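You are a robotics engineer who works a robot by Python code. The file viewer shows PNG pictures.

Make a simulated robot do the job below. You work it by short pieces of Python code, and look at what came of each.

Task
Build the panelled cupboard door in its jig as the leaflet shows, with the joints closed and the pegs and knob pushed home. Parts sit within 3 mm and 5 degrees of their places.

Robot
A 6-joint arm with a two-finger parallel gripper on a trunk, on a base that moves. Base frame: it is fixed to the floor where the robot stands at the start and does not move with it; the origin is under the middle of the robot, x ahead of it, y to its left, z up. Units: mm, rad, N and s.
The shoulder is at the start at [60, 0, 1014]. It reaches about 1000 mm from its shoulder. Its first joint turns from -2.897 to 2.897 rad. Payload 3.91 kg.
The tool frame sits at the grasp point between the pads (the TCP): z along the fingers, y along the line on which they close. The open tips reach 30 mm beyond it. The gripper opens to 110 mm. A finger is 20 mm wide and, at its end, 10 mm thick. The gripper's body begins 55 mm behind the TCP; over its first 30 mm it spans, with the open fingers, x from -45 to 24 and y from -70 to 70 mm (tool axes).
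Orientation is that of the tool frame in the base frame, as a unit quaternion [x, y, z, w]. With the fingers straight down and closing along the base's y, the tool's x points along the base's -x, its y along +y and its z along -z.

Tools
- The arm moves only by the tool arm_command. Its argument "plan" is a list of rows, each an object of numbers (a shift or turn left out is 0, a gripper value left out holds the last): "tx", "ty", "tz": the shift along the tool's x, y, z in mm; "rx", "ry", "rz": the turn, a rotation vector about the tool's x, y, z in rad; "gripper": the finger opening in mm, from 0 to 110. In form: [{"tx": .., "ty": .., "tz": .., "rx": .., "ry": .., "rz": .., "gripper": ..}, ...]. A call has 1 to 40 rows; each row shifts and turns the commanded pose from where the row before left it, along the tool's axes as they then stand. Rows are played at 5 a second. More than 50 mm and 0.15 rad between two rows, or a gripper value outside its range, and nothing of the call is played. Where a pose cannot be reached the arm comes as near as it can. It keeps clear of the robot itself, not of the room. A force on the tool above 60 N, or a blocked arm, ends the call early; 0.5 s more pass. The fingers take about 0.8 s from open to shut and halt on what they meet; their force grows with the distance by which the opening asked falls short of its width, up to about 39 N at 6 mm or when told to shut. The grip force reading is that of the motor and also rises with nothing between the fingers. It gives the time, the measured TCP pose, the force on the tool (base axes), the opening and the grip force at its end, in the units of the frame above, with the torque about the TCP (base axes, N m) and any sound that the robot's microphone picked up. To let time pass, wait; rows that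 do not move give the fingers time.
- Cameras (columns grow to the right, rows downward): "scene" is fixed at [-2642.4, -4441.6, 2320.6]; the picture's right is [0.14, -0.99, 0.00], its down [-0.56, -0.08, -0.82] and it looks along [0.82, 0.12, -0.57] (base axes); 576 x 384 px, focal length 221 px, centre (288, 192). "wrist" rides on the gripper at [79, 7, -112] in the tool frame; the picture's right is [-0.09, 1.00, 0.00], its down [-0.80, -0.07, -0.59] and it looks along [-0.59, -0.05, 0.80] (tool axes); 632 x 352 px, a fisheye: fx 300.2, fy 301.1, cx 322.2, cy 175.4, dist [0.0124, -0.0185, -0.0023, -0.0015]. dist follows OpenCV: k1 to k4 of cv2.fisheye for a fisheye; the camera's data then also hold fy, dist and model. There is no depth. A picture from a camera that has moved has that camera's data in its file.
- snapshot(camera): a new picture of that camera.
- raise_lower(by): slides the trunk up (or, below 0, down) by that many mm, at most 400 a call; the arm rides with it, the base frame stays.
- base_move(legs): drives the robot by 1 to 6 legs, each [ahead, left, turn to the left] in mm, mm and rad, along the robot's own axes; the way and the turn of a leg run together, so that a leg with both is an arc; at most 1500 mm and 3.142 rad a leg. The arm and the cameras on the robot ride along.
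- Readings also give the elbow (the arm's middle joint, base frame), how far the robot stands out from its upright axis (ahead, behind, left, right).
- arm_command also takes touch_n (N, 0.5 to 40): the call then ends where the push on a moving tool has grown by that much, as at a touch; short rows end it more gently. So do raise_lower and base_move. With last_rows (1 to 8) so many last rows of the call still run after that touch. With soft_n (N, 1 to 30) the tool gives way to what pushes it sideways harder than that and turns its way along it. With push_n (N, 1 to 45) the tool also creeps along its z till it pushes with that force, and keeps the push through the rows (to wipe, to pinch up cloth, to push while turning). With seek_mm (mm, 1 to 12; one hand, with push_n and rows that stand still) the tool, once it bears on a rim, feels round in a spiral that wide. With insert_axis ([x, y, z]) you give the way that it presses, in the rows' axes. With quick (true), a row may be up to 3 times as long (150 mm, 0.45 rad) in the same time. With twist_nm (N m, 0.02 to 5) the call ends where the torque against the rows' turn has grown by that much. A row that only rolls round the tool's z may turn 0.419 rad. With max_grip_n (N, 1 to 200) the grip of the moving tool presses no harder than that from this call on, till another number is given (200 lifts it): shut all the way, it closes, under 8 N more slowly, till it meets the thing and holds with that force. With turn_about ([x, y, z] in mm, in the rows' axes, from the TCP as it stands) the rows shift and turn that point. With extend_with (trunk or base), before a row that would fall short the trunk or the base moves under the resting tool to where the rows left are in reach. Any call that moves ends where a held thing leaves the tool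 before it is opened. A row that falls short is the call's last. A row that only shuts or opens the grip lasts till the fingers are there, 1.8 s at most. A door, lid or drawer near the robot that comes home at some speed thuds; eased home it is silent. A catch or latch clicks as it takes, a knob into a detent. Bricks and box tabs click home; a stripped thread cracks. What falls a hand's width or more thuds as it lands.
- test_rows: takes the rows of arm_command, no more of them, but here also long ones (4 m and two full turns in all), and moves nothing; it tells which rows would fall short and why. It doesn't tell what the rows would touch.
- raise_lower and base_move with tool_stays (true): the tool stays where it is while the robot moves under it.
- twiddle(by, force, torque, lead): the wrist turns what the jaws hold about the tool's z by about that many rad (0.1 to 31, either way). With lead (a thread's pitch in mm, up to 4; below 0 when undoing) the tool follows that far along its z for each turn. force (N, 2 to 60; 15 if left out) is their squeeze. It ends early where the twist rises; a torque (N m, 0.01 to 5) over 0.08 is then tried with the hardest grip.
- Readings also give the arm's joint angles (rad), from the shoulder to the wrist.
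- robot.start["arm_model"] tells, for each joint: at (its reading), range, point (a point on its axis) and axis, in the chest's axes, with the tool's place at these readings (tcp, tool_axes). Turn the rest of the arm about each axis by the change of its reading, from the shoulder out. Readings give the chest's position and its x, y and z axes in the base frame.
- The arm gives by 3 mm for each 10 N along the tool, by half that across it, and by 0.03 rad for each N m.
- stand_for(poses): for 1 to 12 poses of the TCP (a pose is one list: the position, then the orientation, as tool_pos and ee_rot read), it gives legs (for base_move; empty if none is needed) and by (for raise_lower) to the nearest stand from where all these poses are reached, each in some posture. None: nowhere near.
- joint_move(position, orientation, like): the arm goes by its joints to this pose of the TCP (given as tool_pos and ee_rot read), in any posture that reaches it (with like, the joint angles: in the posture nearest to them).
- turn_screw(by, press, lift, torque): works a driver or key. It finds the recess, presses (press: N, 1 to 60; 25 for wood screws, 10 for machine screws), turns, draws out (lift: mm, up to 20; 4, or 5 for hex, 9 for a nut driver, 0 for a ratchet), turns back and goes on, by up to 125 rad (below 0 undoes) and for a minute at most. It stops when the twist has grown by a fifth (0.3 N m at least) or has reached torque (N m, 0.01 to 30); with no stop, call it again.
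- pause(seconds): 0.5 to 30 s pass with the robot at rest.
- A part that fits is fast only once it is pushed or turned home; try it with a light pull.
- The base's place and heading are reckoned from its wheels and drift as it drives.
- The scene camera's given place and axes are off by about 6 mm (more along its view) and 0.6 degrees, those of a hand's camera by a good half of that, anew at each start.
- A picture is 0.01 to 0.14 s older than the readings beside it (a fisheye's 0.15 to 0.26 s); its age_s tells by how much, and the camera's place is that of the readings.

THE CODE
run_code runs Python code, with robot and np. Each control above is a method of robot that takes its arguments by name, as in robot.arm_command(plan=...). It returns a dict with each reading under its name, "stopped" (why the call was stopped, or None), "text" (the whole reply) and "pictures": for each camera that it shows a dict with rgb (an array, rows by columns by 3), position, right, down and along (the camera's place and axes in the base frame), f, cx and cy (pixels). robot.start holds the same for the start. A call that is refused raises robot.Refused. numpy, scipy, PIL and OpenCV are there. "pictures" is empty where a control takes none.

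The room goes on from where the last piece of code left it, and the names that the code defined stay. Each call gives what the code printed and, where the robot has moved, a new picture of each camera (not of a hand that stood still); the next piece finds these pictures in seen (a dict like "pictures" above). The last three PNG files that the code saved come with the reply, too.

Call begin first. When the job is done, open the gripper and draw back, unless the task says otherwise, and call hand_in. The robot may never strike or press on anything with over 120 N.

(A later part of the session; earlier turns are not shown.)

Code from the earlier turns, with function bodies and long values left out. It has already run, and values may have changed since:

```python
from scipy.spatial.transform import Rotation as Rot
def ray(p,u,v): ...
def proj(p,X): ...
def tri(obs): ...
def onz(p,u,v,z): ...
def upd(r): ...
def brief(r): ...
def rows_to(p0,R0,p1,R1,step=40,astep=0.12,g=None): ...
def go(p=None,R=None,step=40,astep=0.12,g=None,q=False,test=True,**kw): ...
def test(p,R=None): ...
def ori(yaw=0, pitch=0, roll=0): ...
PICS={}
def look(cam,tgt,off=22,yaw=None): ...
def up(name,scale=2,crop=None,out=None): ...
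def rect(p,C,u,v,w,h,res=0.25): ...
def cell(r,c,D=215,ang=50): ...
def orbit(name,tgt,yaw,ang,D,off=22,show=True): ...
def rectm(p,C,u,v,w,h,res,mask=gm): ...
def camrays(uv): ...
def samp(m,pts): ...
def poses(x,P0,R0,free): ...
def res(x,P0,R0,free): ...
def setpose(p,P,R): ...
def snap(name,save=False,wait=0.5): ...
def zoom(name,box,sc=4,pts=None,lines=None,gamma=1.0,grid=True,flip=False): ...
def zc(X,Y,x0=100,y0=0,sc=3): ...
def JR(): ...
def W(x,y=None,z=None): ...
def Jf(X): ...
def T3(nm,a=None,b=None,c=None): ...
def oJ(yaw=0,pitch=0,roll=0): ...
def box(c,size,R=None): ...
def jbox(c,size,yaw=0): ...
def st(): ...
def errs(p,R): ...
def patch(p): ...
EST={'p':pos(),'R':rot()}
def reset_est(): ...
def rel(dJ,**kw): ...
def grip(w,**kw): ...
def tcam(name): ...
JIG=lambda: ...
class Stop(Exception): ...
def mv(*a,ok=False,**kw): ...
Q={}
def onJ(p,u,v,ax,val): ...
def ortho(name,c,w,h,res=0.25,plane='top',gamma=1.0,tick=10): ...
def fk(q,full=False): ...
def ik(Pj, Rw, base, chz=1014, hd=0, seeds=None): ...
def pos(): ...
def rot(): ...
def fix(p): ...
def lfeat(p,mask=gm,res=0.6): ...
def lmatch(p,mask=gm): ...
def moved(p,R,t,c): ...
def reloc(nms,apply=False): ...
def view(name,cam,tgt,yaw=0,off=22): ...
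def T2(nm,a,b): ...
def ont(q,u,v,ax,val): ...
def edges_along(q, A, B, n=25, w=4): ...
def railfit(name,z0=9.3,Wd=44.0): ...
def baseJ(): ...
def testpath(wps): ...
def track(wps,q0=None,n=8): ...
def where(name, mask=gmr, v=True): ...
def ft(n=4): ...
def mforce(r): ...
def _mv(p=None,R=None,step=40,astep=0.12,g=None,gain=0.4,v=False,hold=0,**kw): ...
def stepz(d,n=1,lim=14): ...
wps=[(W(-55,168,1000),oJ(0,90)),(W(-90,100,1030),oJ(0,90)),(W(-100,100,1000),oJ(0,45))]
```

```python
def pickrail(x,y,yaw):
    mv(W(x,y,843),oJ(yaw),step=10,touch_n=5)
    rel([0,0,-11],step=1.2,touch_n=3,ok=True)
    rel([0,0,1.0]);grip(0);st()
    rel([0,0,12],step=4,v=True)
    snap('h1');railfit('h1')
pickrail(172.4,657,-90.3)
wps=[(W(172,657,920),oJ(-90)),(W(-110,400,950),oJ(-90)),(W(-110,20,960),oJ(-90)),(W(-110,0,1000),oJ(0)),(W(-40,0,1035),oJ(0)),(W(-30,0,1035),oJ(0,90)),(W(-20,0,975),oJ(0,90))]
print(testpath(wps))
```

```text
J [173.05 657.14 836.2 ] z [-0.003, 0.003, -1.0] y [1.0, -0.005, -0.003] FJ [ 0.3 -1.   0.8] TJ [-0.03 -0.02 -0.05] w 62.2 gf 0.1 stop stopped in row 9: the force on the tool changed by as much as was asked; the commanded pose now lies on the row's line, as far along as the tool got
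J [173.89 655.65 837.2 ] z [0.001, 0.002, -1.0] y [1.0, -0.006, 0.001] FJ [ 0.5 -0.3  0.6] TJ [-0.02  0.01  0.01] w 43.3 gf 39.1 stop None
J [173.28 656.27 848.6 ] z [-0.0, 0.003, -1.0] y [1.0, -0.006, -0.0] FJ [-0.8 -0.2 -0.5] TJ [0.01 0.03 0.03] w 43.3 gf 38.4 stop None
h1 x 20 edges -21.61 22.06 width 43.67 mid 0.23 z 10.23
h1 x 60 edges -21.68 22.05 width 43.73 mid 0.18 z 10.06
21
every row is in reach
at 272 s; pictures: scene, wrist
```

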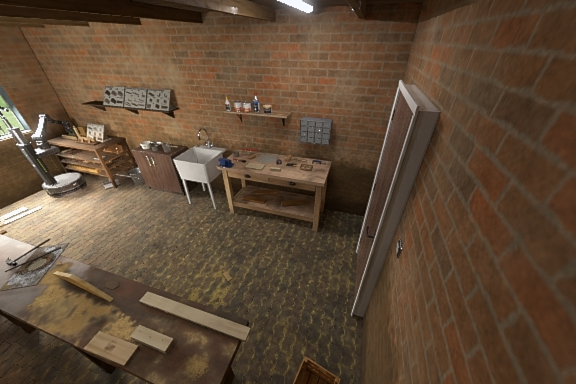

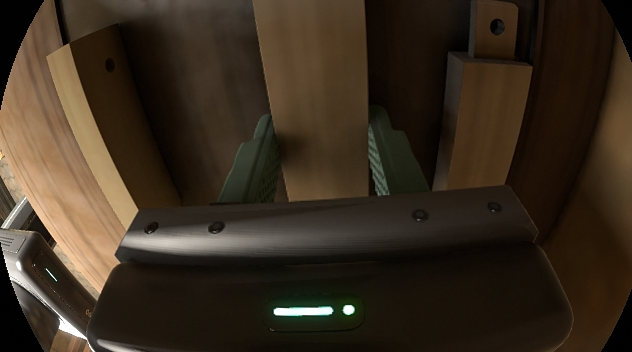

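```python
for w in wps[:-1]: mv(*w,step=12,astep=0.05)
st()
mv(W(-20.6,-0.5,1024),oJ(0,90),step=5)
mv(W(-20.6,-0.5,1014),oJ(0,90),step=5,v=True)
snap('i2');w=where('i2');print('tip',Jf(w[0]+w[1].apply([111,0,20.7])));railfit('i2')
```

```text
J [ -30.9    -0.37 1034.8 ] z [1.0, -0.001, 0.003] y [0.001, 1.0, 0.003] FJ [-0.3  0.1 -0.4] TJ [-0.02 -0.01  0.02] w 43.3 gf 39.0 stop None
J [ -18.69   -0.79 1014.3 ] z [1.0, -0.006, 0.0] y [0.006, 1.0, 0.0] FJ [ 1.   0.3 -1.5] TJ [-0.01  0.06 -0.01] w 43.3 gf 38.8 stop None
i2 320 vis [ -20.04    0.04 1013.99] read [ -18.7    -0.69 1014.4 ] est [ -19.84   -0.62 1014.12] rot vs est [ 1.21 -2.19 -1.7 ] sd [0.29 0.66 0.56 0.99 2.27 2.18]
tip [  0.91   0.11 903.03]
i2 x 20 edges -21.25 22.68 width 43.93 mid 0.72 z 9.49
i2 x 60 edges -21.74 22.27 width 44.01 mid 0.26 z 9.26
at 306 s; pictures: scene, wrist
```

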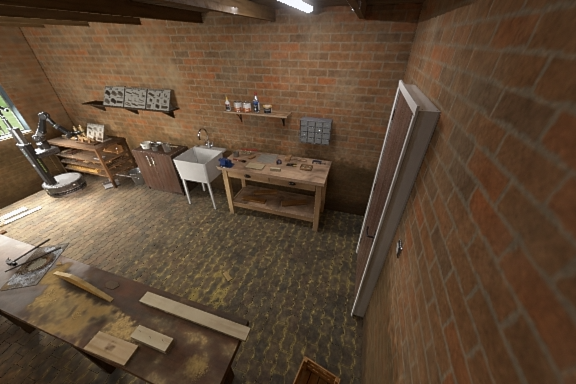

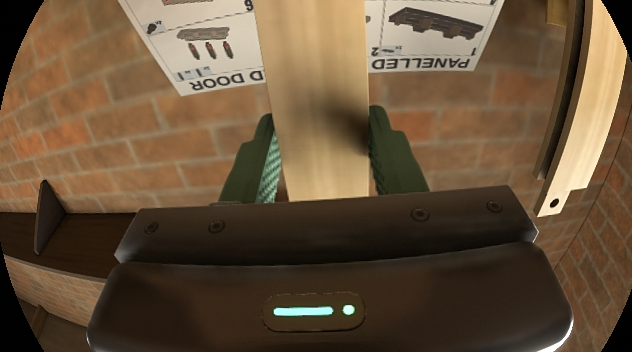

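```python
rel([-0.8,-0.6,0])
rel([0,0,-3],step=1.5)
F=stepz([0,0,-1],7,7)
if np.linalg.norm(F)<4:
    rel([0,0,-30],step=2,touch_n=10,ok=True,v=True)
```

```text
[ -21.67    0.77 1011.5 ] F [-0.2  0.1 -0.8] T [ 0.01  0.05 -0.01]
[ -21.      0.37 1009.8 ] F [ 0.2  0.3 -0.8] T [ 0.02  0.02 -0.02]
[ -22.12   -1.53 1008.1 ] F [ 0.4 -0.3 -0.7] T [ 0.02 -0.08 -0.04]
[ -21.11   -0.86 1007.3 ] F [ 0.8  0.  -0.7] T [-0.   -0.06  0.  ]
[ -21.61   -0.23 1007.  ] F [ 0.5  0.  -0.7] T [-0.    0.01  0.01]
[ -20.81   -0.82 1005.3 ] F [ 0.7  0.1 -0.5] T [ 0.01 -0.07  0.  ]
[ -20.58   -2.3  1004.4 ] F [-0.   0.2 -0.5] T [0.01 0.   0.02]
J [-22.24  -2.05 980.3 ] z [1.0, -0.005, 0.01] y [0.005, 1.0, 0.002] FJ [-0.4 -0.6  2. ] TJ [-0.04  0.03 -0.01] w 43.3 gf 39.2 stop stopped in row 15: the force on the tool changed by as much as was asked; the commanded pose now lies on the row's line, as far along as the tool got
at 317 s; pictures: scene, wrist
```

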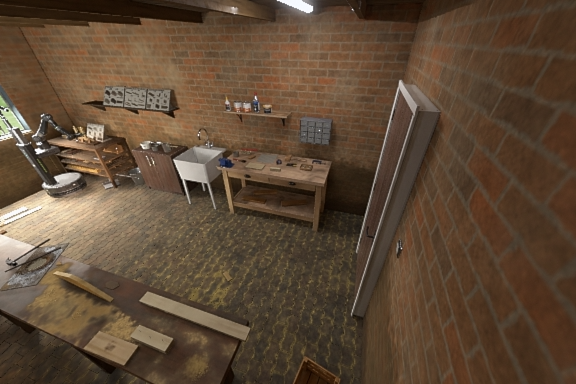

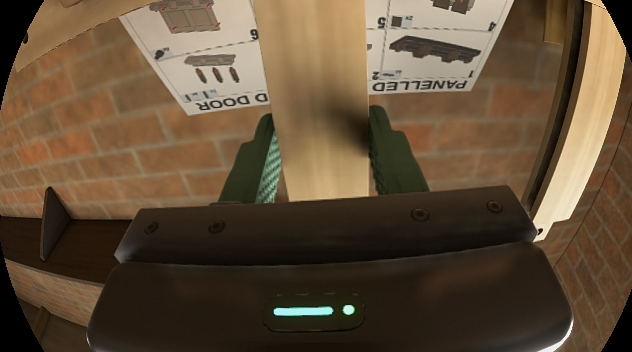

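```python
def seat_release(n=7):
    p0=EST['p'].copy()
    stepz([0,0,-1.5],n,18)
    mv(p0+[0,0,0.7],step=2,gain=0,v=True)
    grip(70);reset_est()
seat_release()
rel([-40,0,15],step=10)
mv(W(-110,0,1000),oJ(0,45),step=20);snap('n2');up('n2')
mv(W(-115,20,1000),oJ(0,0),step=20)
mv(W(-110,420,1000),oJ(-45),g=54)
mv(W(150,620,960),oJ(-90))
mv(W(266.7,612.4,900),oJ(-90),step=25)
mv(W(266.7,612.4,872),oJ(-90),step=10,v=True)
snap('g10')
zoom('g10',(200,0,440,210),4,gamma=0.6,lines=jbox([266.7,612.4,816.5],[44,160,22])).save('a.png')
```

```text
[-21.94  -2.01 980.3 ] F [0.5 0.4 4.7] T [ 0.05 -0.1   0.03]
[-22.04  -2.02 980.3 ] F [0.  0.4 8.3] T [ 0.04 -0.12 -0.01]
[-22.53  -2.1  980.2 ] F [ 0.3  1.4 13.6] T [ 0.1  -0.18 -0.01]
[-22.73  -2.13 980.1 ] F [ 0.3  1.3 16.2] T [ 0.13 -0.25 -0.01]
[-21.5   -0.93 979.8 ] F [ 0.1  1.3 18.7] T [ 0.13 -0.27  0.01]
J [-20.1  -0.2 979.3] z [1.0, -0.006, 0.0] y [0.006, 1.0, 0.0] FJ [ 1.   0.3 -1.4] TJ [ 0.05 -0.07  0.03] w 43.3 gf 38.8 stop None
J [266.17 614.42 872.4 ] z [-0.005, 0.004, -1.0] y [1.0, 0.005, -0.005] FJ [-0.2 -0.4 -0.1] TJ [-0.04  0.    0.04] w 54.2 gf 0.0 stop None
at 339 s; pictures: scene, wrist, n2.png, a.png
```

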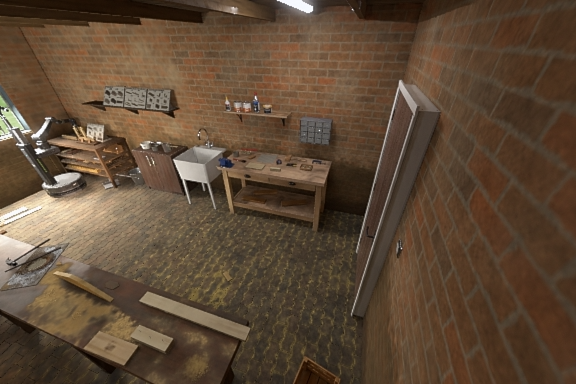

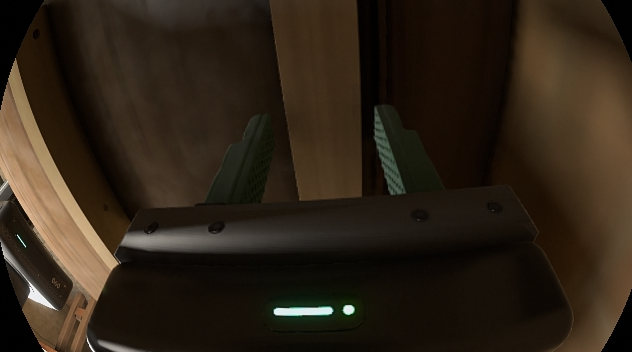

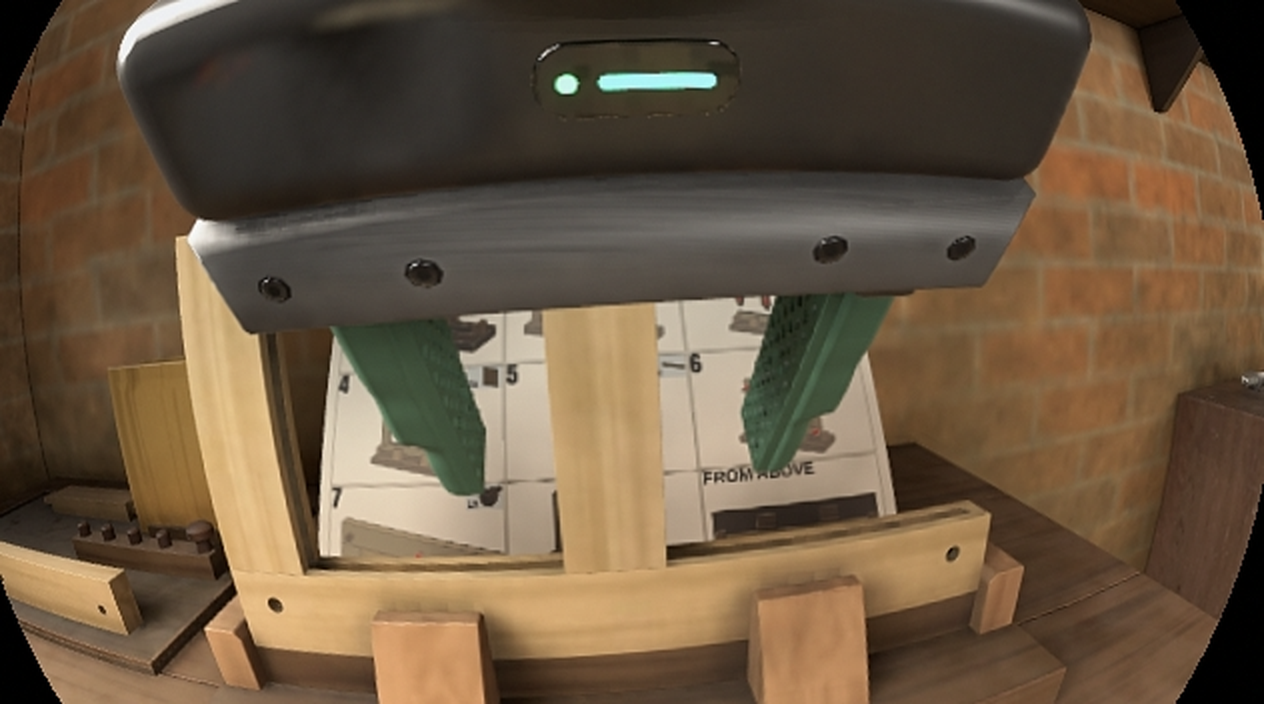

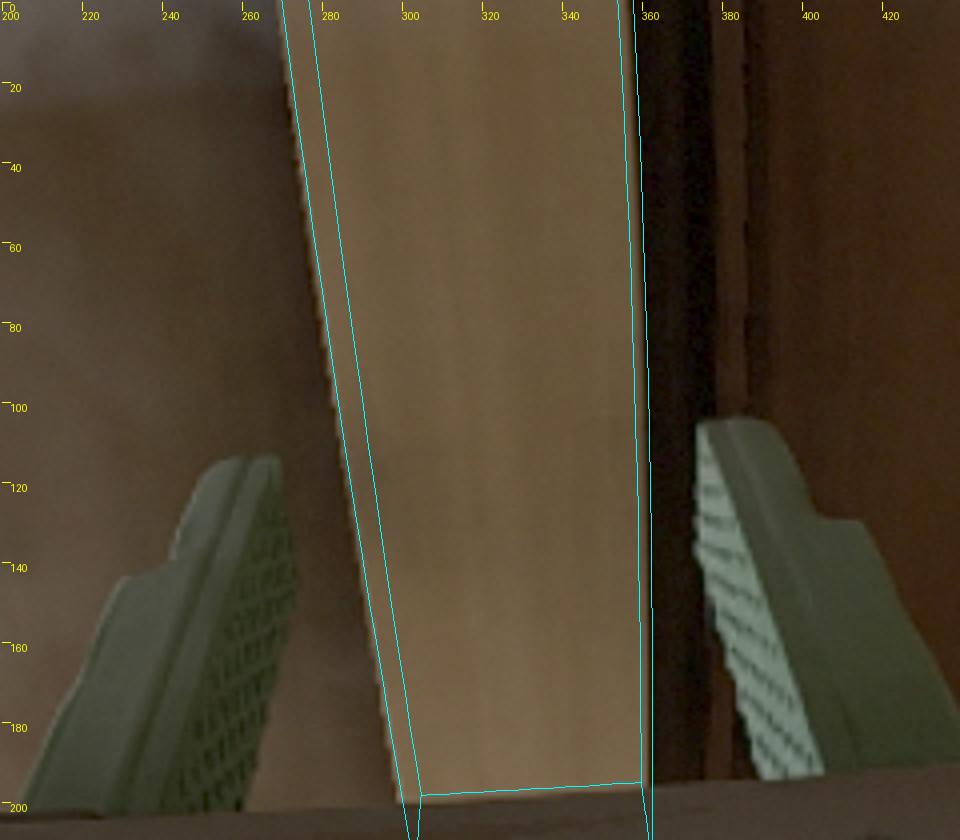

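```python
mv(W(266.3,612.4,844),oJ(-90),step=4,touch_n=3,v=True)
grip(0);st()
rel([0,0,3],step=2)
rel([-40,0,0],step=5,v=True)
rel([0,0,-3],step=1,v=True)
grip(62)
pickrail(226.3,612.4,-90)
wps=[(W(226,620,920),oJ(-90)),(W(120,620,930),oJ(-90)),(W(-115,400,950),oJ(-90)),(W(-115,-150,960),oJ(-90)),(W(-115,-168,1000),oJ(0)),(W(-40,-168,1035),oJ(0)),(W(-30,-168,1035),oJ(0,90)),(W(-20,-168,975),oJ(0,90))]
print(testpath(wps));track(wps)
```

```text
J [267.16 610.63 845.1 ] z [-0.005, 0.004, -1.0] y [1.0, 0.005, -0.005] FJ [-0.1  0.7 -0.2] TJ [-0.01  0.02  0.03] w 54.2 gf 0.1 stop None
J [267.23 610.84 845.1 ] z [-0.004, 0.001, -1.0] y [1.0, -0.003, -0.004] FJ [-0.4  0.5 -0.3] TJ [ 0.08 -0.01  0.03] w 43.1 gf 39.2 stop None
J [225.65 612.64 847.6 ] z [-0.006, -0.0, -1.0] y [1.0, -0.003, -0.006] FJ [-0.   0.1 -0.9] TJ [-0.03 -0.04 -0.04] w 43.1 gf 38.5 stop None
J [226.32 611.63 846.1 ] z [-0.006, -0.0, -1.0] y [1.0, -0.003, -0.006] FJ [-0.7 -0.4 -0.9] TJ [-0.03 -0.04 -0.01] w 43.1 gf 38.5 stop None
J [227.8  611.86 836.  ] z [-0.003, 0.003, -1.0] y [1.0, -0.002, -0.003] FJ [ 0.4 -0.3 -0.1] TJ [-0.02  0.02  0.01] w 62.0 gf 0.0 stop stopped in row 10: the force on the tool changed by as much as was asked; the commanded pose now lies on the row's line, as far along as the tool got
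J [226.26 612.02 838.5 ] z [-0.004, 0.001, -1.0] y [1.0, -0.002, -0.004] FJ [-1.   0.9 -0.3] TJ [ 0.05 -0.02  0.  ] w 43.0 gf 38.8 stop None
J [227.45 611.5  848.7 ] z [-0.003, -0.003, -1.0] y [1.0, -0.002, -0.003] FJ [ 0.4  0.2 -0.4] TJ [-0.03  0.04  0.02] w 43.0 gf 38.7 stop None
h1 x 20 edges -21.7 22.17 width 43.88 mid 0.23 z 9.65
h1 x 60 edges -21.75 22.06 width 43.82 mid 0.15 z 9.82
23
every row is in reach
8 [-0.45  1.11  0.67  0.    1.36  2.02]
8 [-0.52  0.88  1.11  0.    1.15  2.1 ]
8 [-0.29  0.32  2.    0.    0.82  1.86]
8 [0.91 0.85 1.07 0.   1.22 0.66]
8 [ 0.93  0.84  0.96  0.    1.34 -0.93]
8 [ 0.84  0.92  0.72  0.    1.5  -0.84]
8 [ 1.23  0.94  1.14  1.74  1.27 -2.1 ]
8 [ 1.22  1.05  1.12  1.78  1.28 -2.2 ]
at 352 s; pictures: scene, wrist
```

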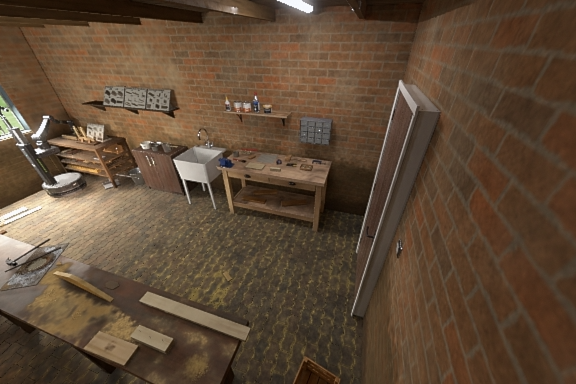

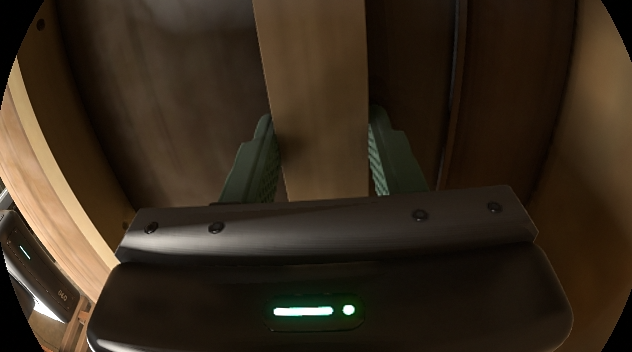

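```python
for w in wps[:-1]: mv(*w,step=13,astep=0.05)
st()
mv(W(-20.6,-168.6,1024),oJ(0,90),step=5)
mv(W(-20.6,-168.6,1014),oJ(0,90),step=5,v=True)
snap('i2');w=where('i2');tip=Jf(w[0]+w[1].apply([111,0,20.5]));print('tip',tip);railfit('i2')
```

```text
J [ -29.3  -167.23 1036.8 ] z [1.0, -0.002, -0.001] y [0.002, 1.0, -0.002] FJ [-0.9 -0.7 -0.5] TJ [-0.01 -0.01  0.01] w 43.0 gf 39.0 stop None
J [ -19.52 -167.62 1013.6 ] z [1.0, 0.004, -0.003] y [-0.004, 1.0, -0.002] FJ [ 0.  -0.1 -1.2] TJ [-0.02  0.04  0.02] w 43.0 gf 38.6 stop None
i2 168 vis [ -18.73 -167.21 1013.61] read [ -18.98 -167.84 1013.7 ] est [ -20.17 -168.21 1013.84] rot vs est [-0.23  0.98  5.28] sd [1.11 0.65 0.67 1.65 2.49 2.54]
tip [   1.57 -167.16  902.57]
i2 x 20 edges -21.14 22.54 width 43.68 mid 0.7 z 10.21
i2 x 60 edges -21.3 22.3 width 43.6 mid 0.5 z 10.42
at 391 s; pictures: scene, wrist
```

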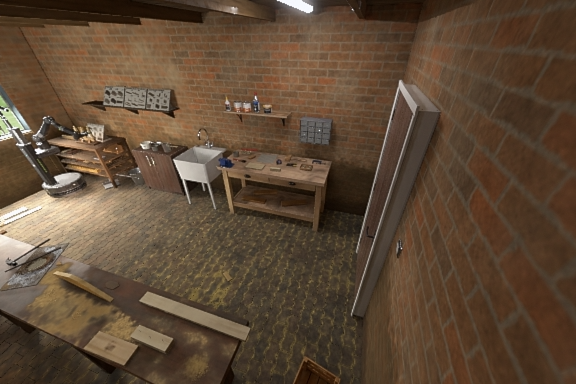

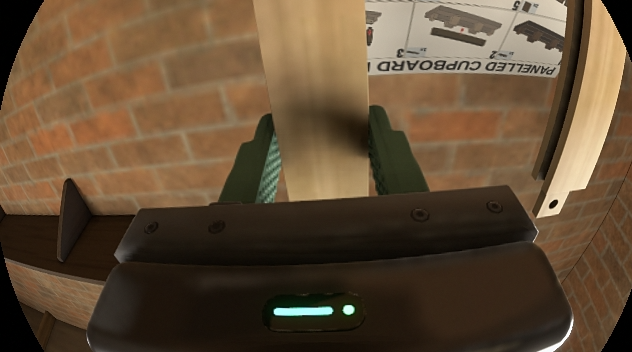

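```python
rel([-1.3,-1.2,0])
rel([0,0,-3],step=1.5)
F=stepz([0,0,-1],7,7)
if np.linalg.norm(F)<4:
    rel([0,0,-30],step=2,touch_n=10,ok=True,v=True)
```

```text
[ -20.41 -168.37 1009.3 ] F [ 0.   0.2 -0.6] T [-0.02  0.01  0.  ]
[ -20.42 -168.98 1008.4 ] F [ 0.8  1.  -0.3] T [ 0.05 -0.02  0.  ]
[ -21.14 -168.89 1008.1 ] F [ 1.4 -0.3 -0.1] T [-0.01 -0.16 -0.03]
[ -21.02 -168.36 1008.  ] F [ 1.1 -0.2 -0.8] T [ 0.   -0.15 -0.03]
[ -20.82 -169.65 1004.7 ] F [ 2.  -0.1 -0.1] T [ 0.01 -0.17 -0.01]
[ -21.77 -168.78 1004.7 ] F [ 2.3 -0.3  0.5] T [-0.02 -0.28 -0.09]
[ -20.56 -168.09 1003.3 ] F [ 1.9  0.4 -0.2] T [ 0.04 -0.21 -0.07]
J [ -21.1  -169.18  979.1 ] z [1.0, 0.004, 0.006] y [-0.004, 1.0, 0.002] FJ [0.8 0.4 2.4] TJ [ 0.07 -0.12  0.01] w 43.0 gf 38.9 stop stopped in row 15: the force on the tool changed by as much as was asked; the commanded pose now lies on the row's line, as far along as the tool got
at 403 s; pictures: scene, wrist
```

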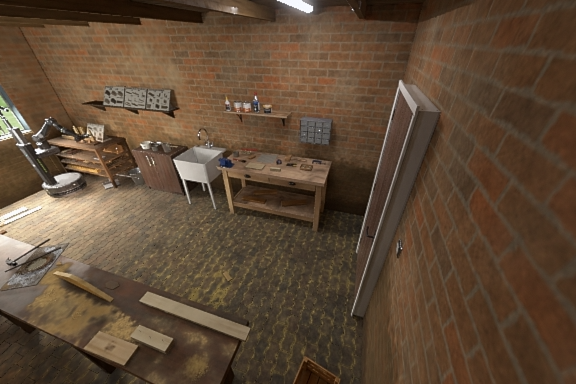

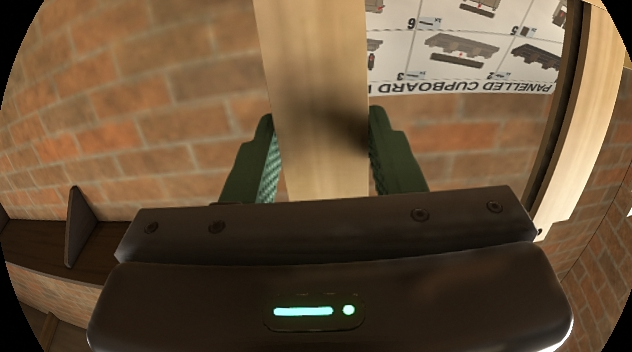

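```python
seat_release()
rel([-45,0,15],step=10)
mv(W(-130,-120,1020),oJ(0,60),step=20,g=110)
view('n3',[-290,-40,1010],[-10,-40,950],yaw=0)
view('n4',[-290,0,1150],[-10,0,1040],yaw=0)
ortho('n3',[-11,-10,950],440,220,0.33,'front',tick=20).save('a.png')
ortho('n4',[-11,0,1010],440,220,0.33,'front',tick=20).save('b.png')
up('n3')
```

```text
[ -21.54 -168.95  979.1 ] F [ 2.5 -0.4  5. ] T [ 0.08 -0.23 -0.04]
[ -21.81 -168.49  978.9 ] F [ 2.9 -1.3  9.4] T [ 0.11 -0.3  -0.06]
[ -21.73 -168.37  978.9 ] F [ 1.7 -1.  11.8] T [ 0.13 -0.25 -0.06]
[ -21.9 -168.6  978.8] F [ 1.1  0.7 16.6] T [ 0.17 -0.24 -0.01]
[ -22.32 -168.46  978.7 ] F [ 1.8 -0.8 20.2] T [ 0.2  -0.35 -0.01]
J [ -22.16 -168.84  980.  ] z [1.0, 0.004, 0.006] y [-0.004, 1.0, 0.002] FJ [1.2 1.8 1.9] TJ [ 0.05 -0.11  0.  ] w 43.0 gf 38.9 stop None
n3 [-150.89  -48.59 1012.7 ]
n4 [-155.23   -7.87 1127.  ]
at 415 s; pictures: scene, wrist, a.png, b.png, n3.png
```

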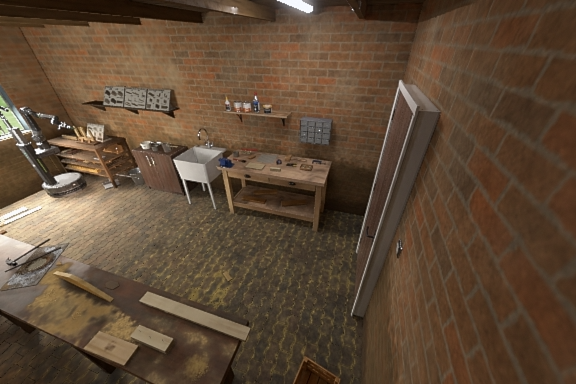

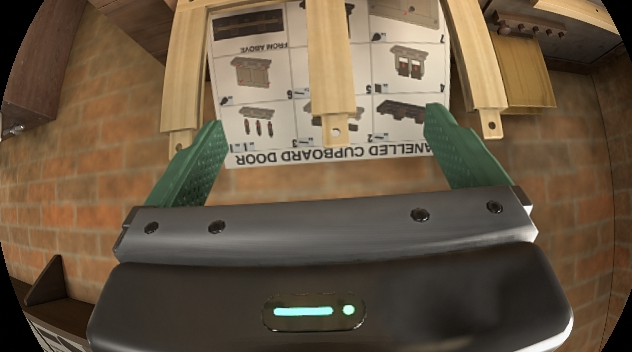

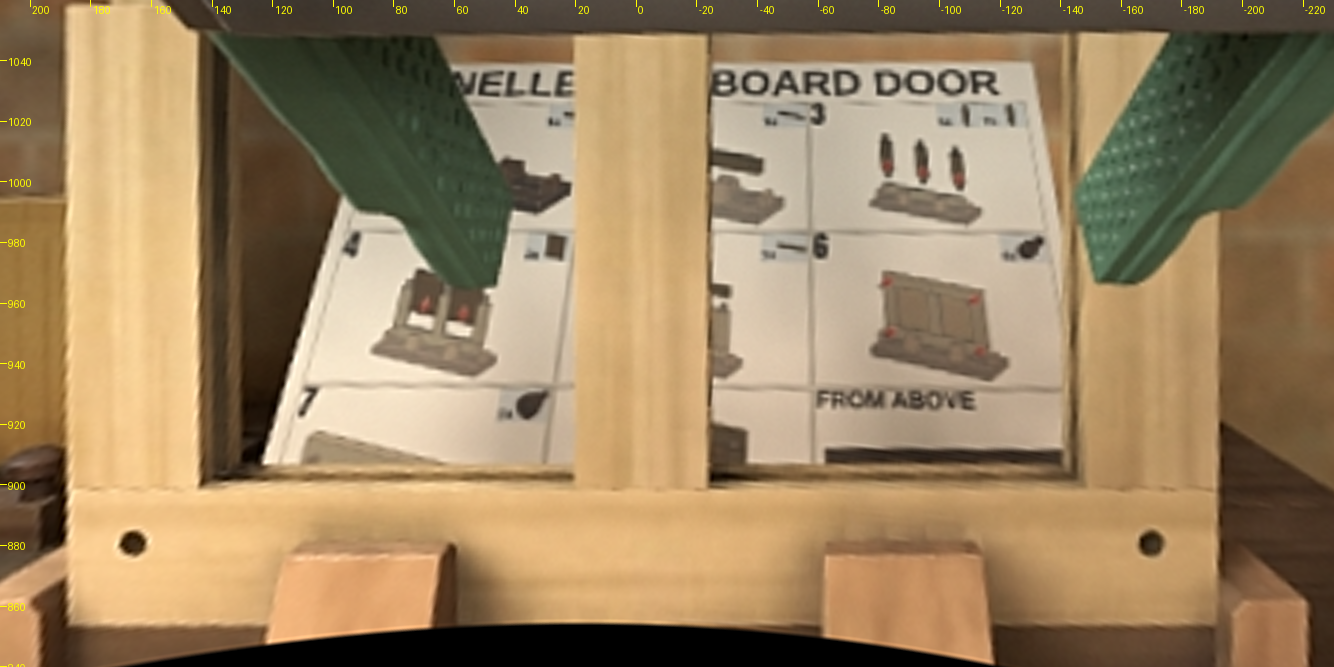

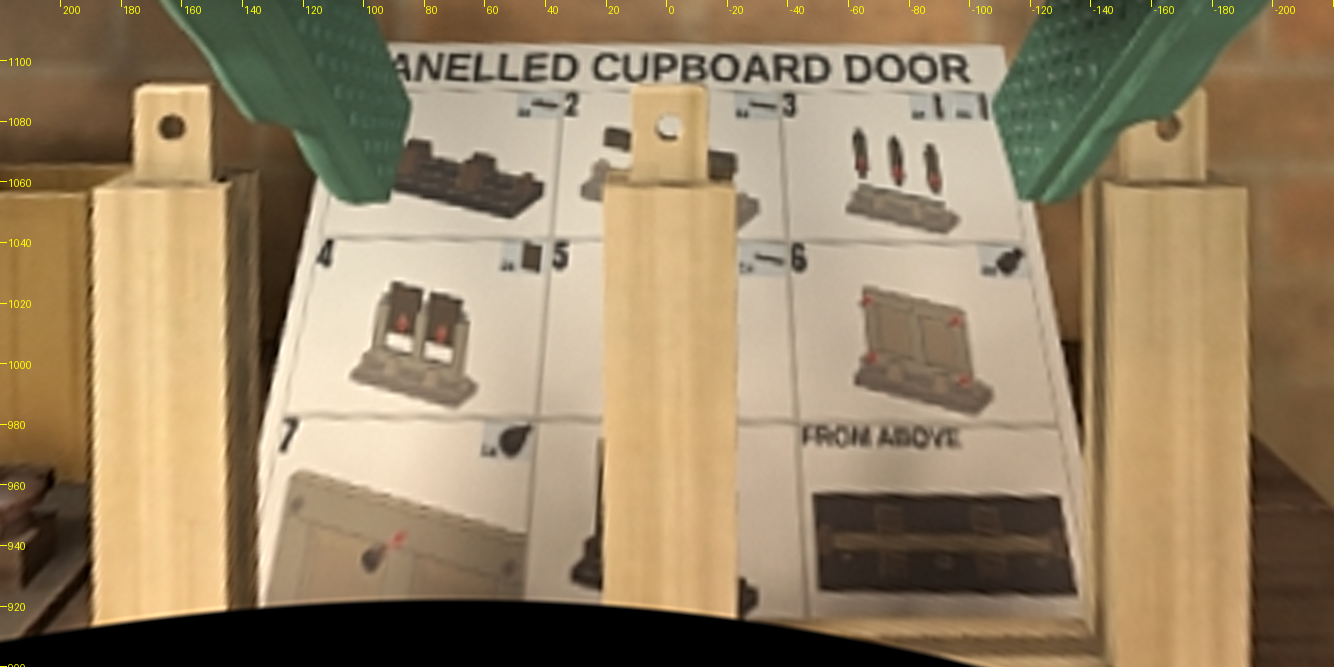

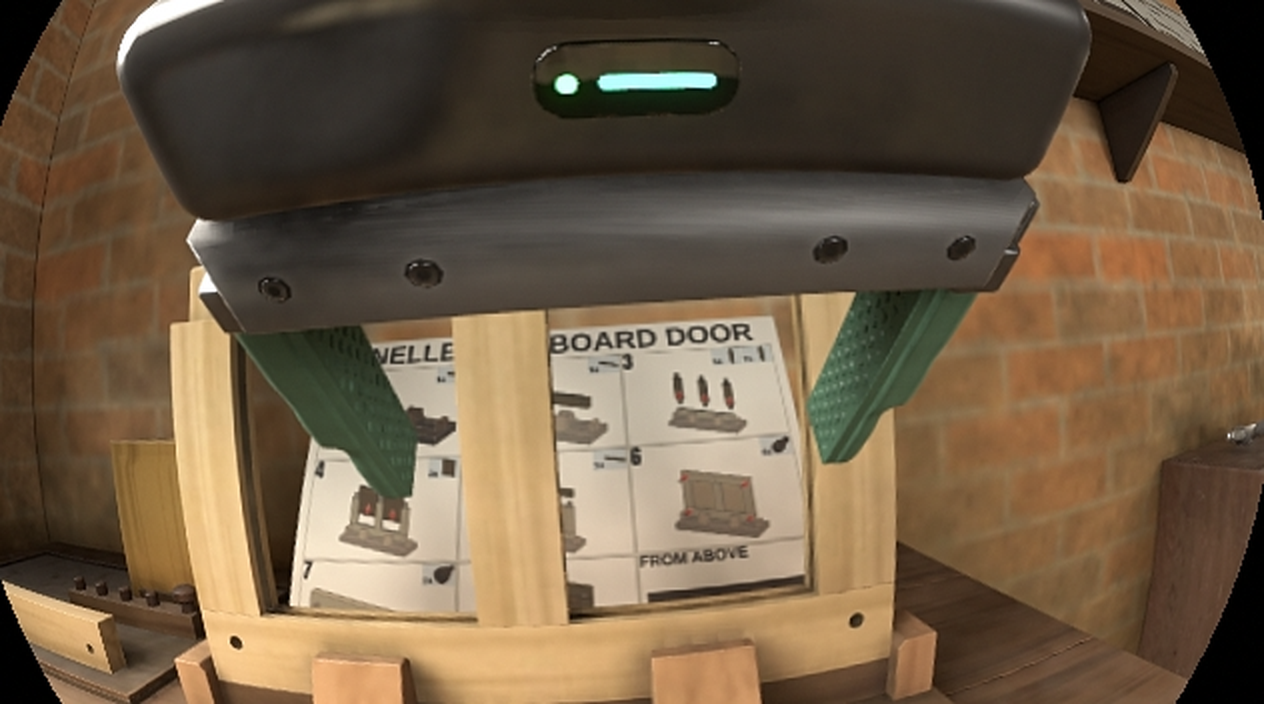

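```python
mv(W(-140,100,1150),oJ(0,10),step=30)
mv(W(-100,420,1100),oJ(0,10),step=30)
r=upd(robot.raise_lower(by=100));reset_est();st();print(r['chest position'],r['trunk travel left (down, up)'])
view('p1',[-40,420,1130],[225,420,920],yaw=0)
mv(W(100,560,1120),oJ(-60))
view('p2',[245,690,1130],[245,440,930],yaw=-90)
view('p3',[120,660,1160],[245,440,940],yaw=-60)
up('p1');zoom('p2',(200,0,440,210),4,gamma=0.7).save('a.png');zoom('p3',(200,0,440,210),4,gamma=0.7).save('b.png')
```

```text
J [ -99.59  420.06 1200.4 ] z [0.174, -0.005, -0.985] y [0.002, 1.0, -0.004] FJ [ 0.4  0.2 -0.3] TJ [-0.01  0.01 -0.01] w 109.9 gf 0.1 stop None
[118.3, 121.1, 1113.8] [-529.0, 11.0]
p1 [  83.79  414.33 1072.1 ]
p2 [ 235.92  569.   1068.9 ]
p3 [ 174.67  548.39 1092.6 ]
at 432 s; pictures: scene, wrist, p1.png, a.png, b.png
```

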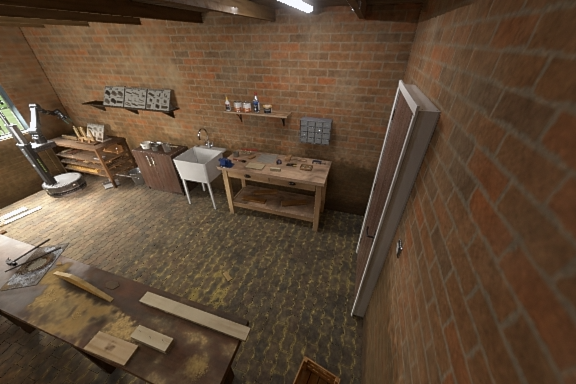

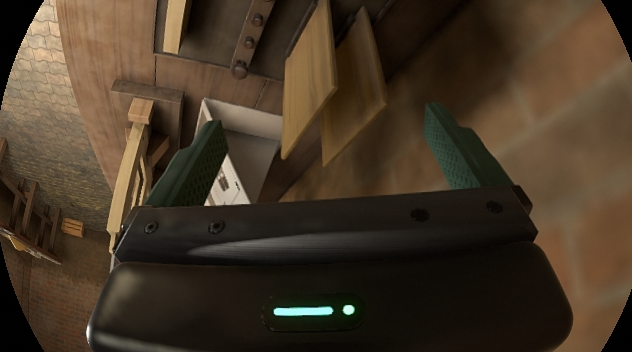

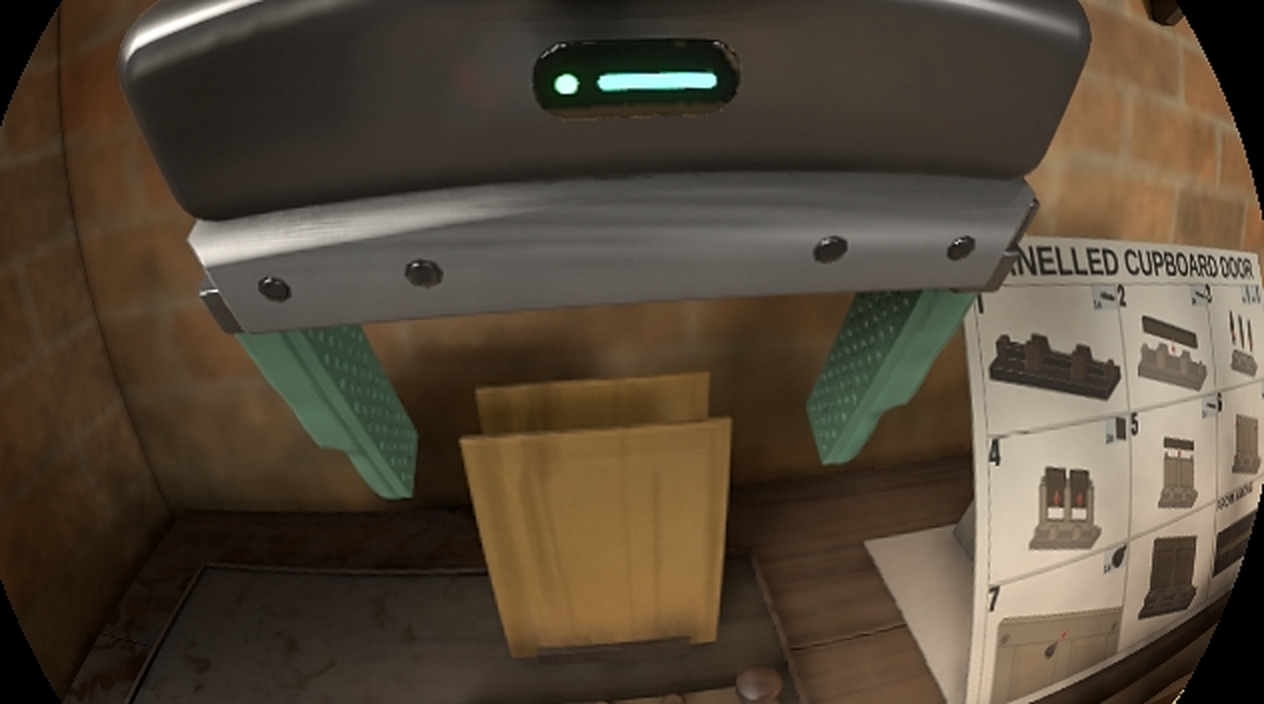

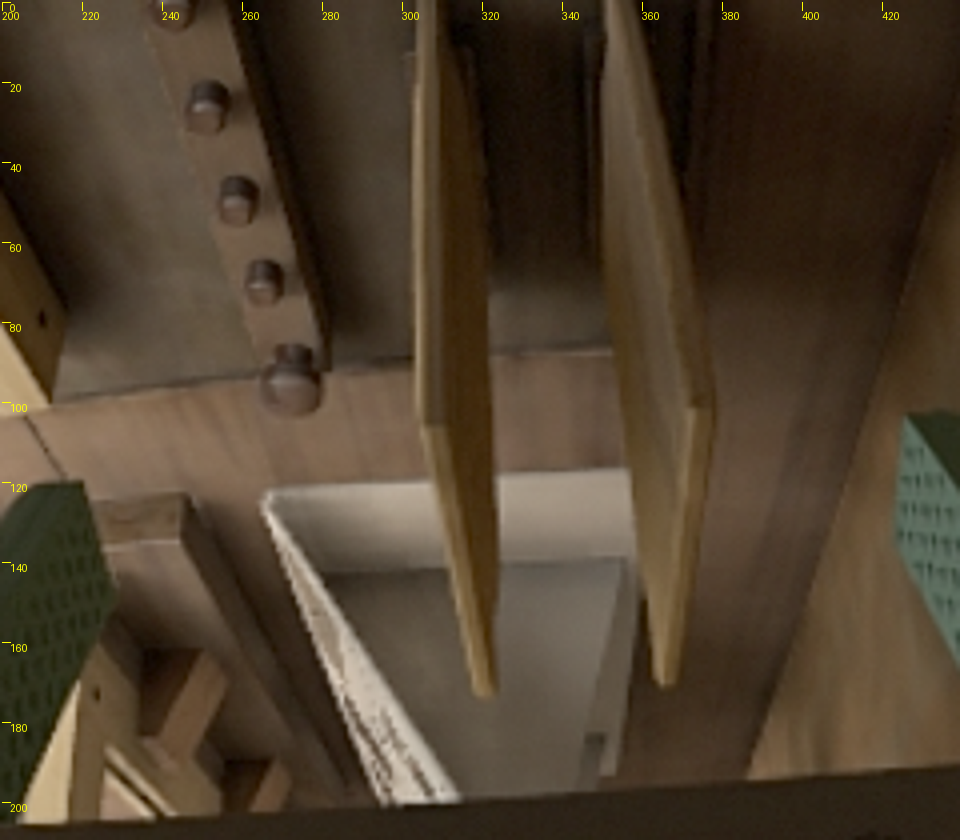

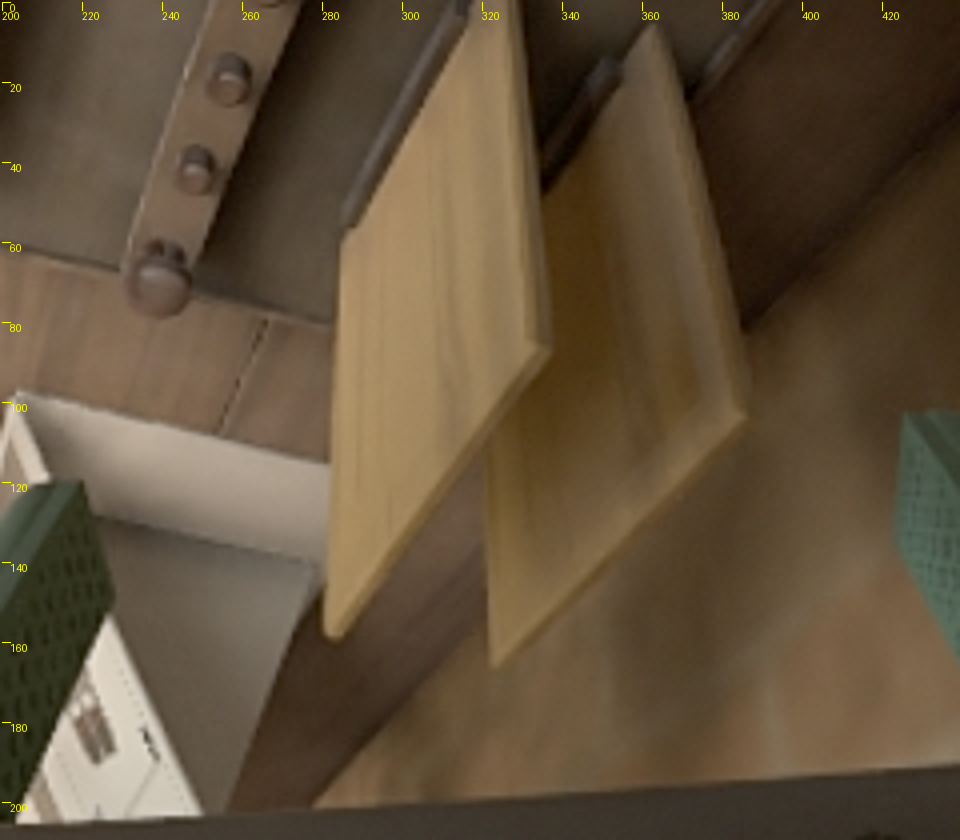

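```python
def uc(X,Y): return (632-X/2-0.5,352-Y/2-0.5)
def TP(nm,a,b,c):
    obs=[(PICS['p1'],*uc(*a))]
    if b: obs.append((PICS['p2'],*zc(*b,200,0,4)))
    if c: obs.append((PICS['p3'],*zc(*c,200,0,4)))
    X,e=tri(obs);Q[nm]=Jf(X);print(nm,Jf(X),np.abs(e).max())
TP('p1L',(460,438),(434,427),(540,350));TP('p1R',(731,420),(485,696),(334,638))
TP('p2L',(476,389),(699,406),(738,420));TP('p2R',(709,373),(667,686),(497,665))
print([onJ(PICS['p1'],*uc(*a),2,806) for a in[(513,657),(716,641)]])
mv(W(215,520,1060),oJ(-90,0),step=25,g=40)
mv(W(215,500,1030),oJ(-90,0),step=25);snap('p4')
mv(W(262,500,1030),oJ(-90,0),step=25);snap('p5');st()
zoom('p4',(250,0,420,210),4,gamma=0.7).save('a.png');zoom('p5',(230,0,400,210),4,gamma=0.7).save('b.png')
```

```text
p1L [221.06 488.36 979.75] 1.3
p1R [221.11 350.6  979.  ] 0.8
p2L [276.05 487.33 979.06] 2.3
p2R [277.11 350.18 978.46] 0.2
[array([219.12, 487.13, 806.  ]), array([218.43, 350.71, 806.  ])]
J [ 261.51  498.61 1028.6 ] z [-0.002, 0.004, -1.0] y [1.0, 0.002, -0.002] FJ [-0.1  0.5  0.2] TJ [ 0.03  0.   -0.01] w 40.6 gf 0.1 stop None
at 437 s; pictures: scene, wrist, a.png, b.png
```

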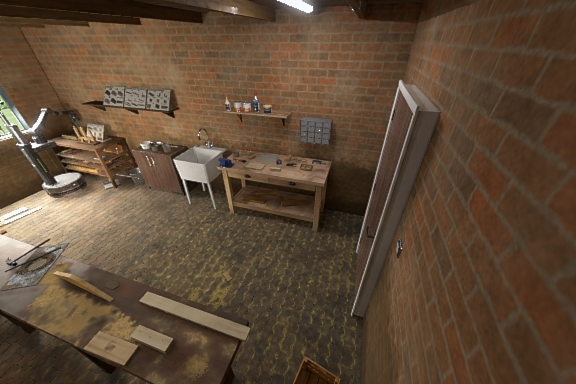

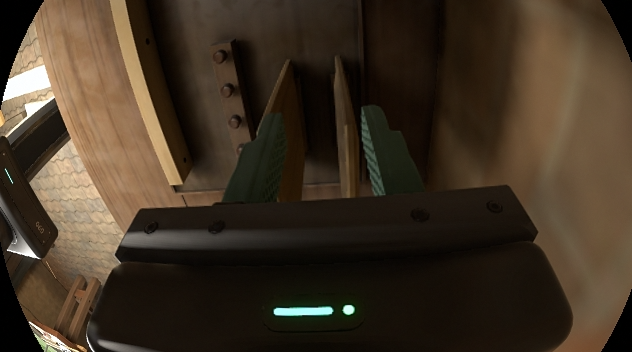

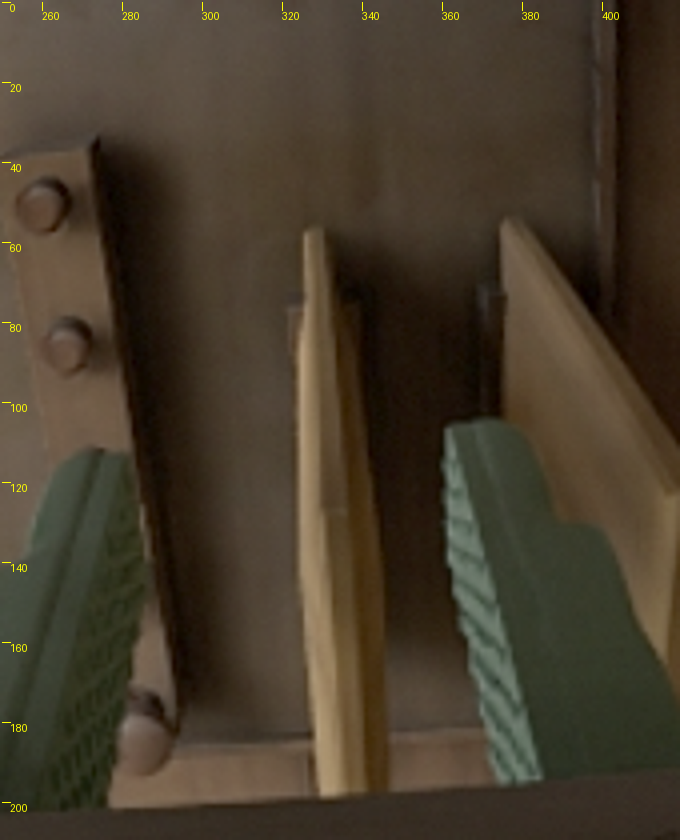

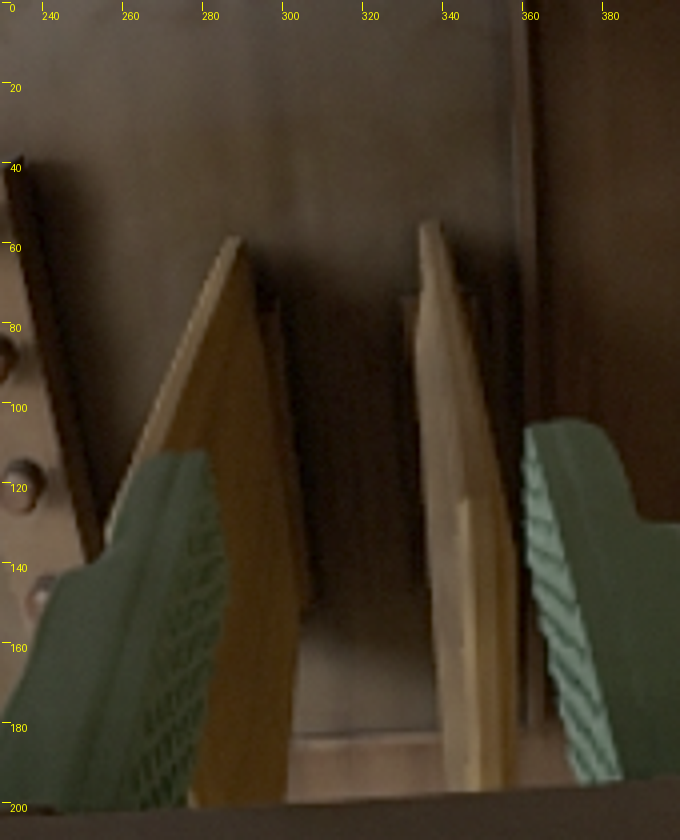

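```python
mv(W(221.2,439.5,1025),oJ(-90),step=20,g=32)
mv(W(221.2,439.5,1015),oJ(-90),step=20,v=True)
snap('g12')
zoom('g12',(250,0,400,210),4,gamma=0.7,lines=jbox([221.2,419.5,892.5],[6,138,173])).save('a.png')
mv(W(221.2,439.5,962),oJ(-90),step=10,touch_n=4,v=True)
grip(0);st()
rel([0,0,30],step=4,v=True)
snap('h4')
zoom('h4',(250,0,400,210),4,gamma=0.7).save('b.png')
```

```text
J [ 221.09  438.64 1015.4 ] z [0.002, -0.004, -1.0] y [1.0, 0.002, 0.002] FJ [-0.1 -0.1 -0.1] TJ [-0.01  0.01  0.02] w 32.6 gf 0.0 stop None
J [221.05 438.23 962.5 ] z [0.002, -0.004, -1.0] y [1.0, 0.002, 0.002] FJ [-0.1 -0.2 -0.3] TJ [-0.05  0.01  0.02] w 32.6 gf 0.1 stop None
J [221.28 438.06 962.8 ] z [0.001, 0.002, -1.0] y [1.0, -0.001, 0.001] FJ [ 0.2 -0.2 -0.5] TJ [ 0.12 -0.   -0.01] w 14.5 gf 38.8 stop None
J [221.61 438.52 991.9 ] z [0.001, 0.002, -1.0] y [1.0, -0.001, 0.001] FJ [ 0.1 -0.3 -1.7] TJ [ 0.05 -0.02  0.02] w 14.5 gf 38.9 stop None
at 445 s; pictures: scene, wrist, a.png, b.png
```

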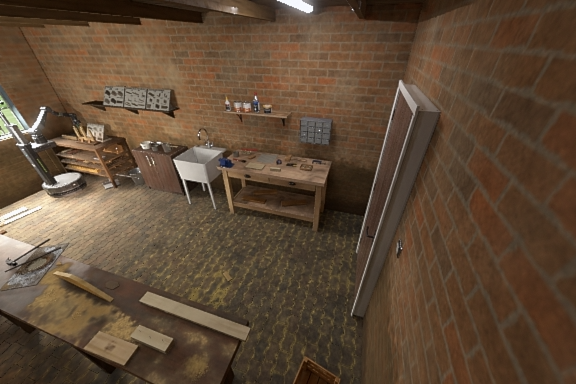

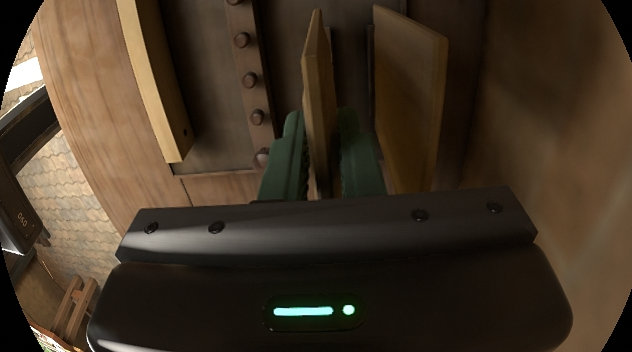

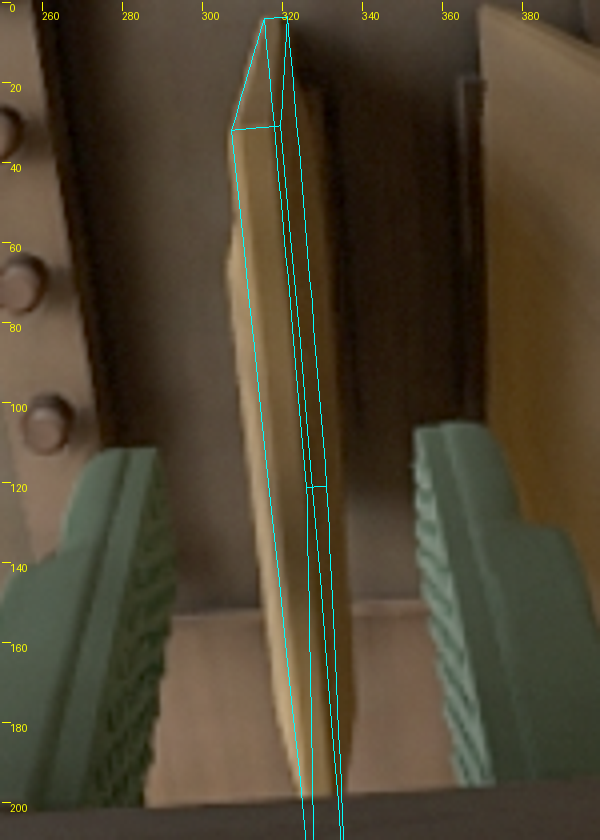

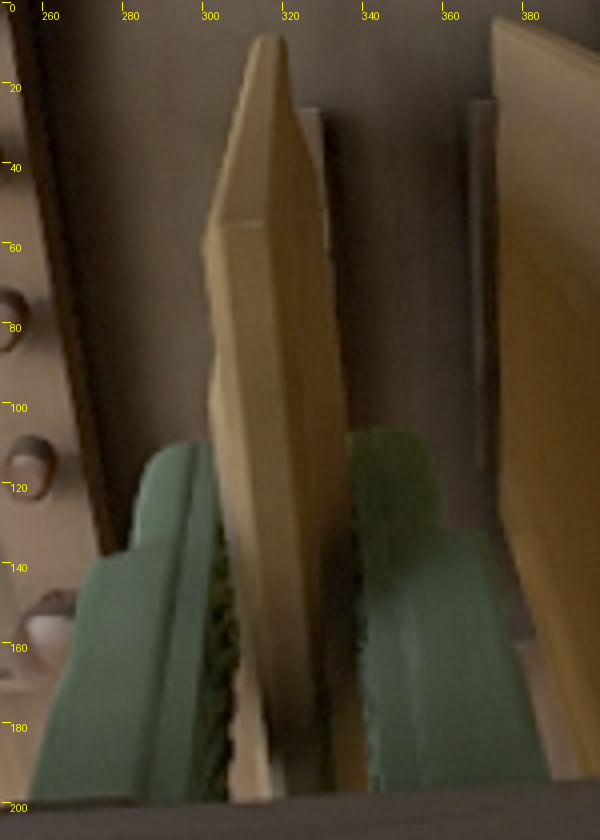

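```python
q=tcam('h4')
print('top',[ont(q,*zc(X,222,250,0,4),2,-16.5) for X in(219,262)],'bot',[ont(q,*zc(X,35,250,0,4),2,156.5) for X in(256,279)])
wps=[(W(221,439.5,1040),oJ(-90)),(W(100,420,1100),oJ(-90)),(W(0,360,1265),oJ(-90)),(W(0,103,1265),oJ(-90)),(W(0,103,1040),oJ(-90)),(W(0,-65,1265),oJ(-90)),(W(0,-65,1040),oJ(-90))]
print(testpath(wps));track(wps)
```

```text
top [array([ 50.55,  -1.36, -16.5 ]), array([ 50.22,   2.11, -16.5 ])] bot [array([ 50.67,  -3.48, 156.5 ]), array([ 50.21,   1.42, 156.5 ])]
12
every row is in reach
8 [-0.2   0.97  0.89  0.    1.28  1.77]
8 [-0.21  0.65  1.31  0.    1.19  1.78]
8 [-0.12  0.29  1.34  0.    1.52  1.69]
8 [0.43 0.47 1.1  0.   1.57 1.15]
8 [0.43 0.68 1.46 0.   1.01 1.15]
8 [0.68 0.73 0.69 0.   1.72 0.89]
8 [0.68 0.88 1.08 0.   1.19 0.89]
at 445 s; pictures: scene, wrist
```

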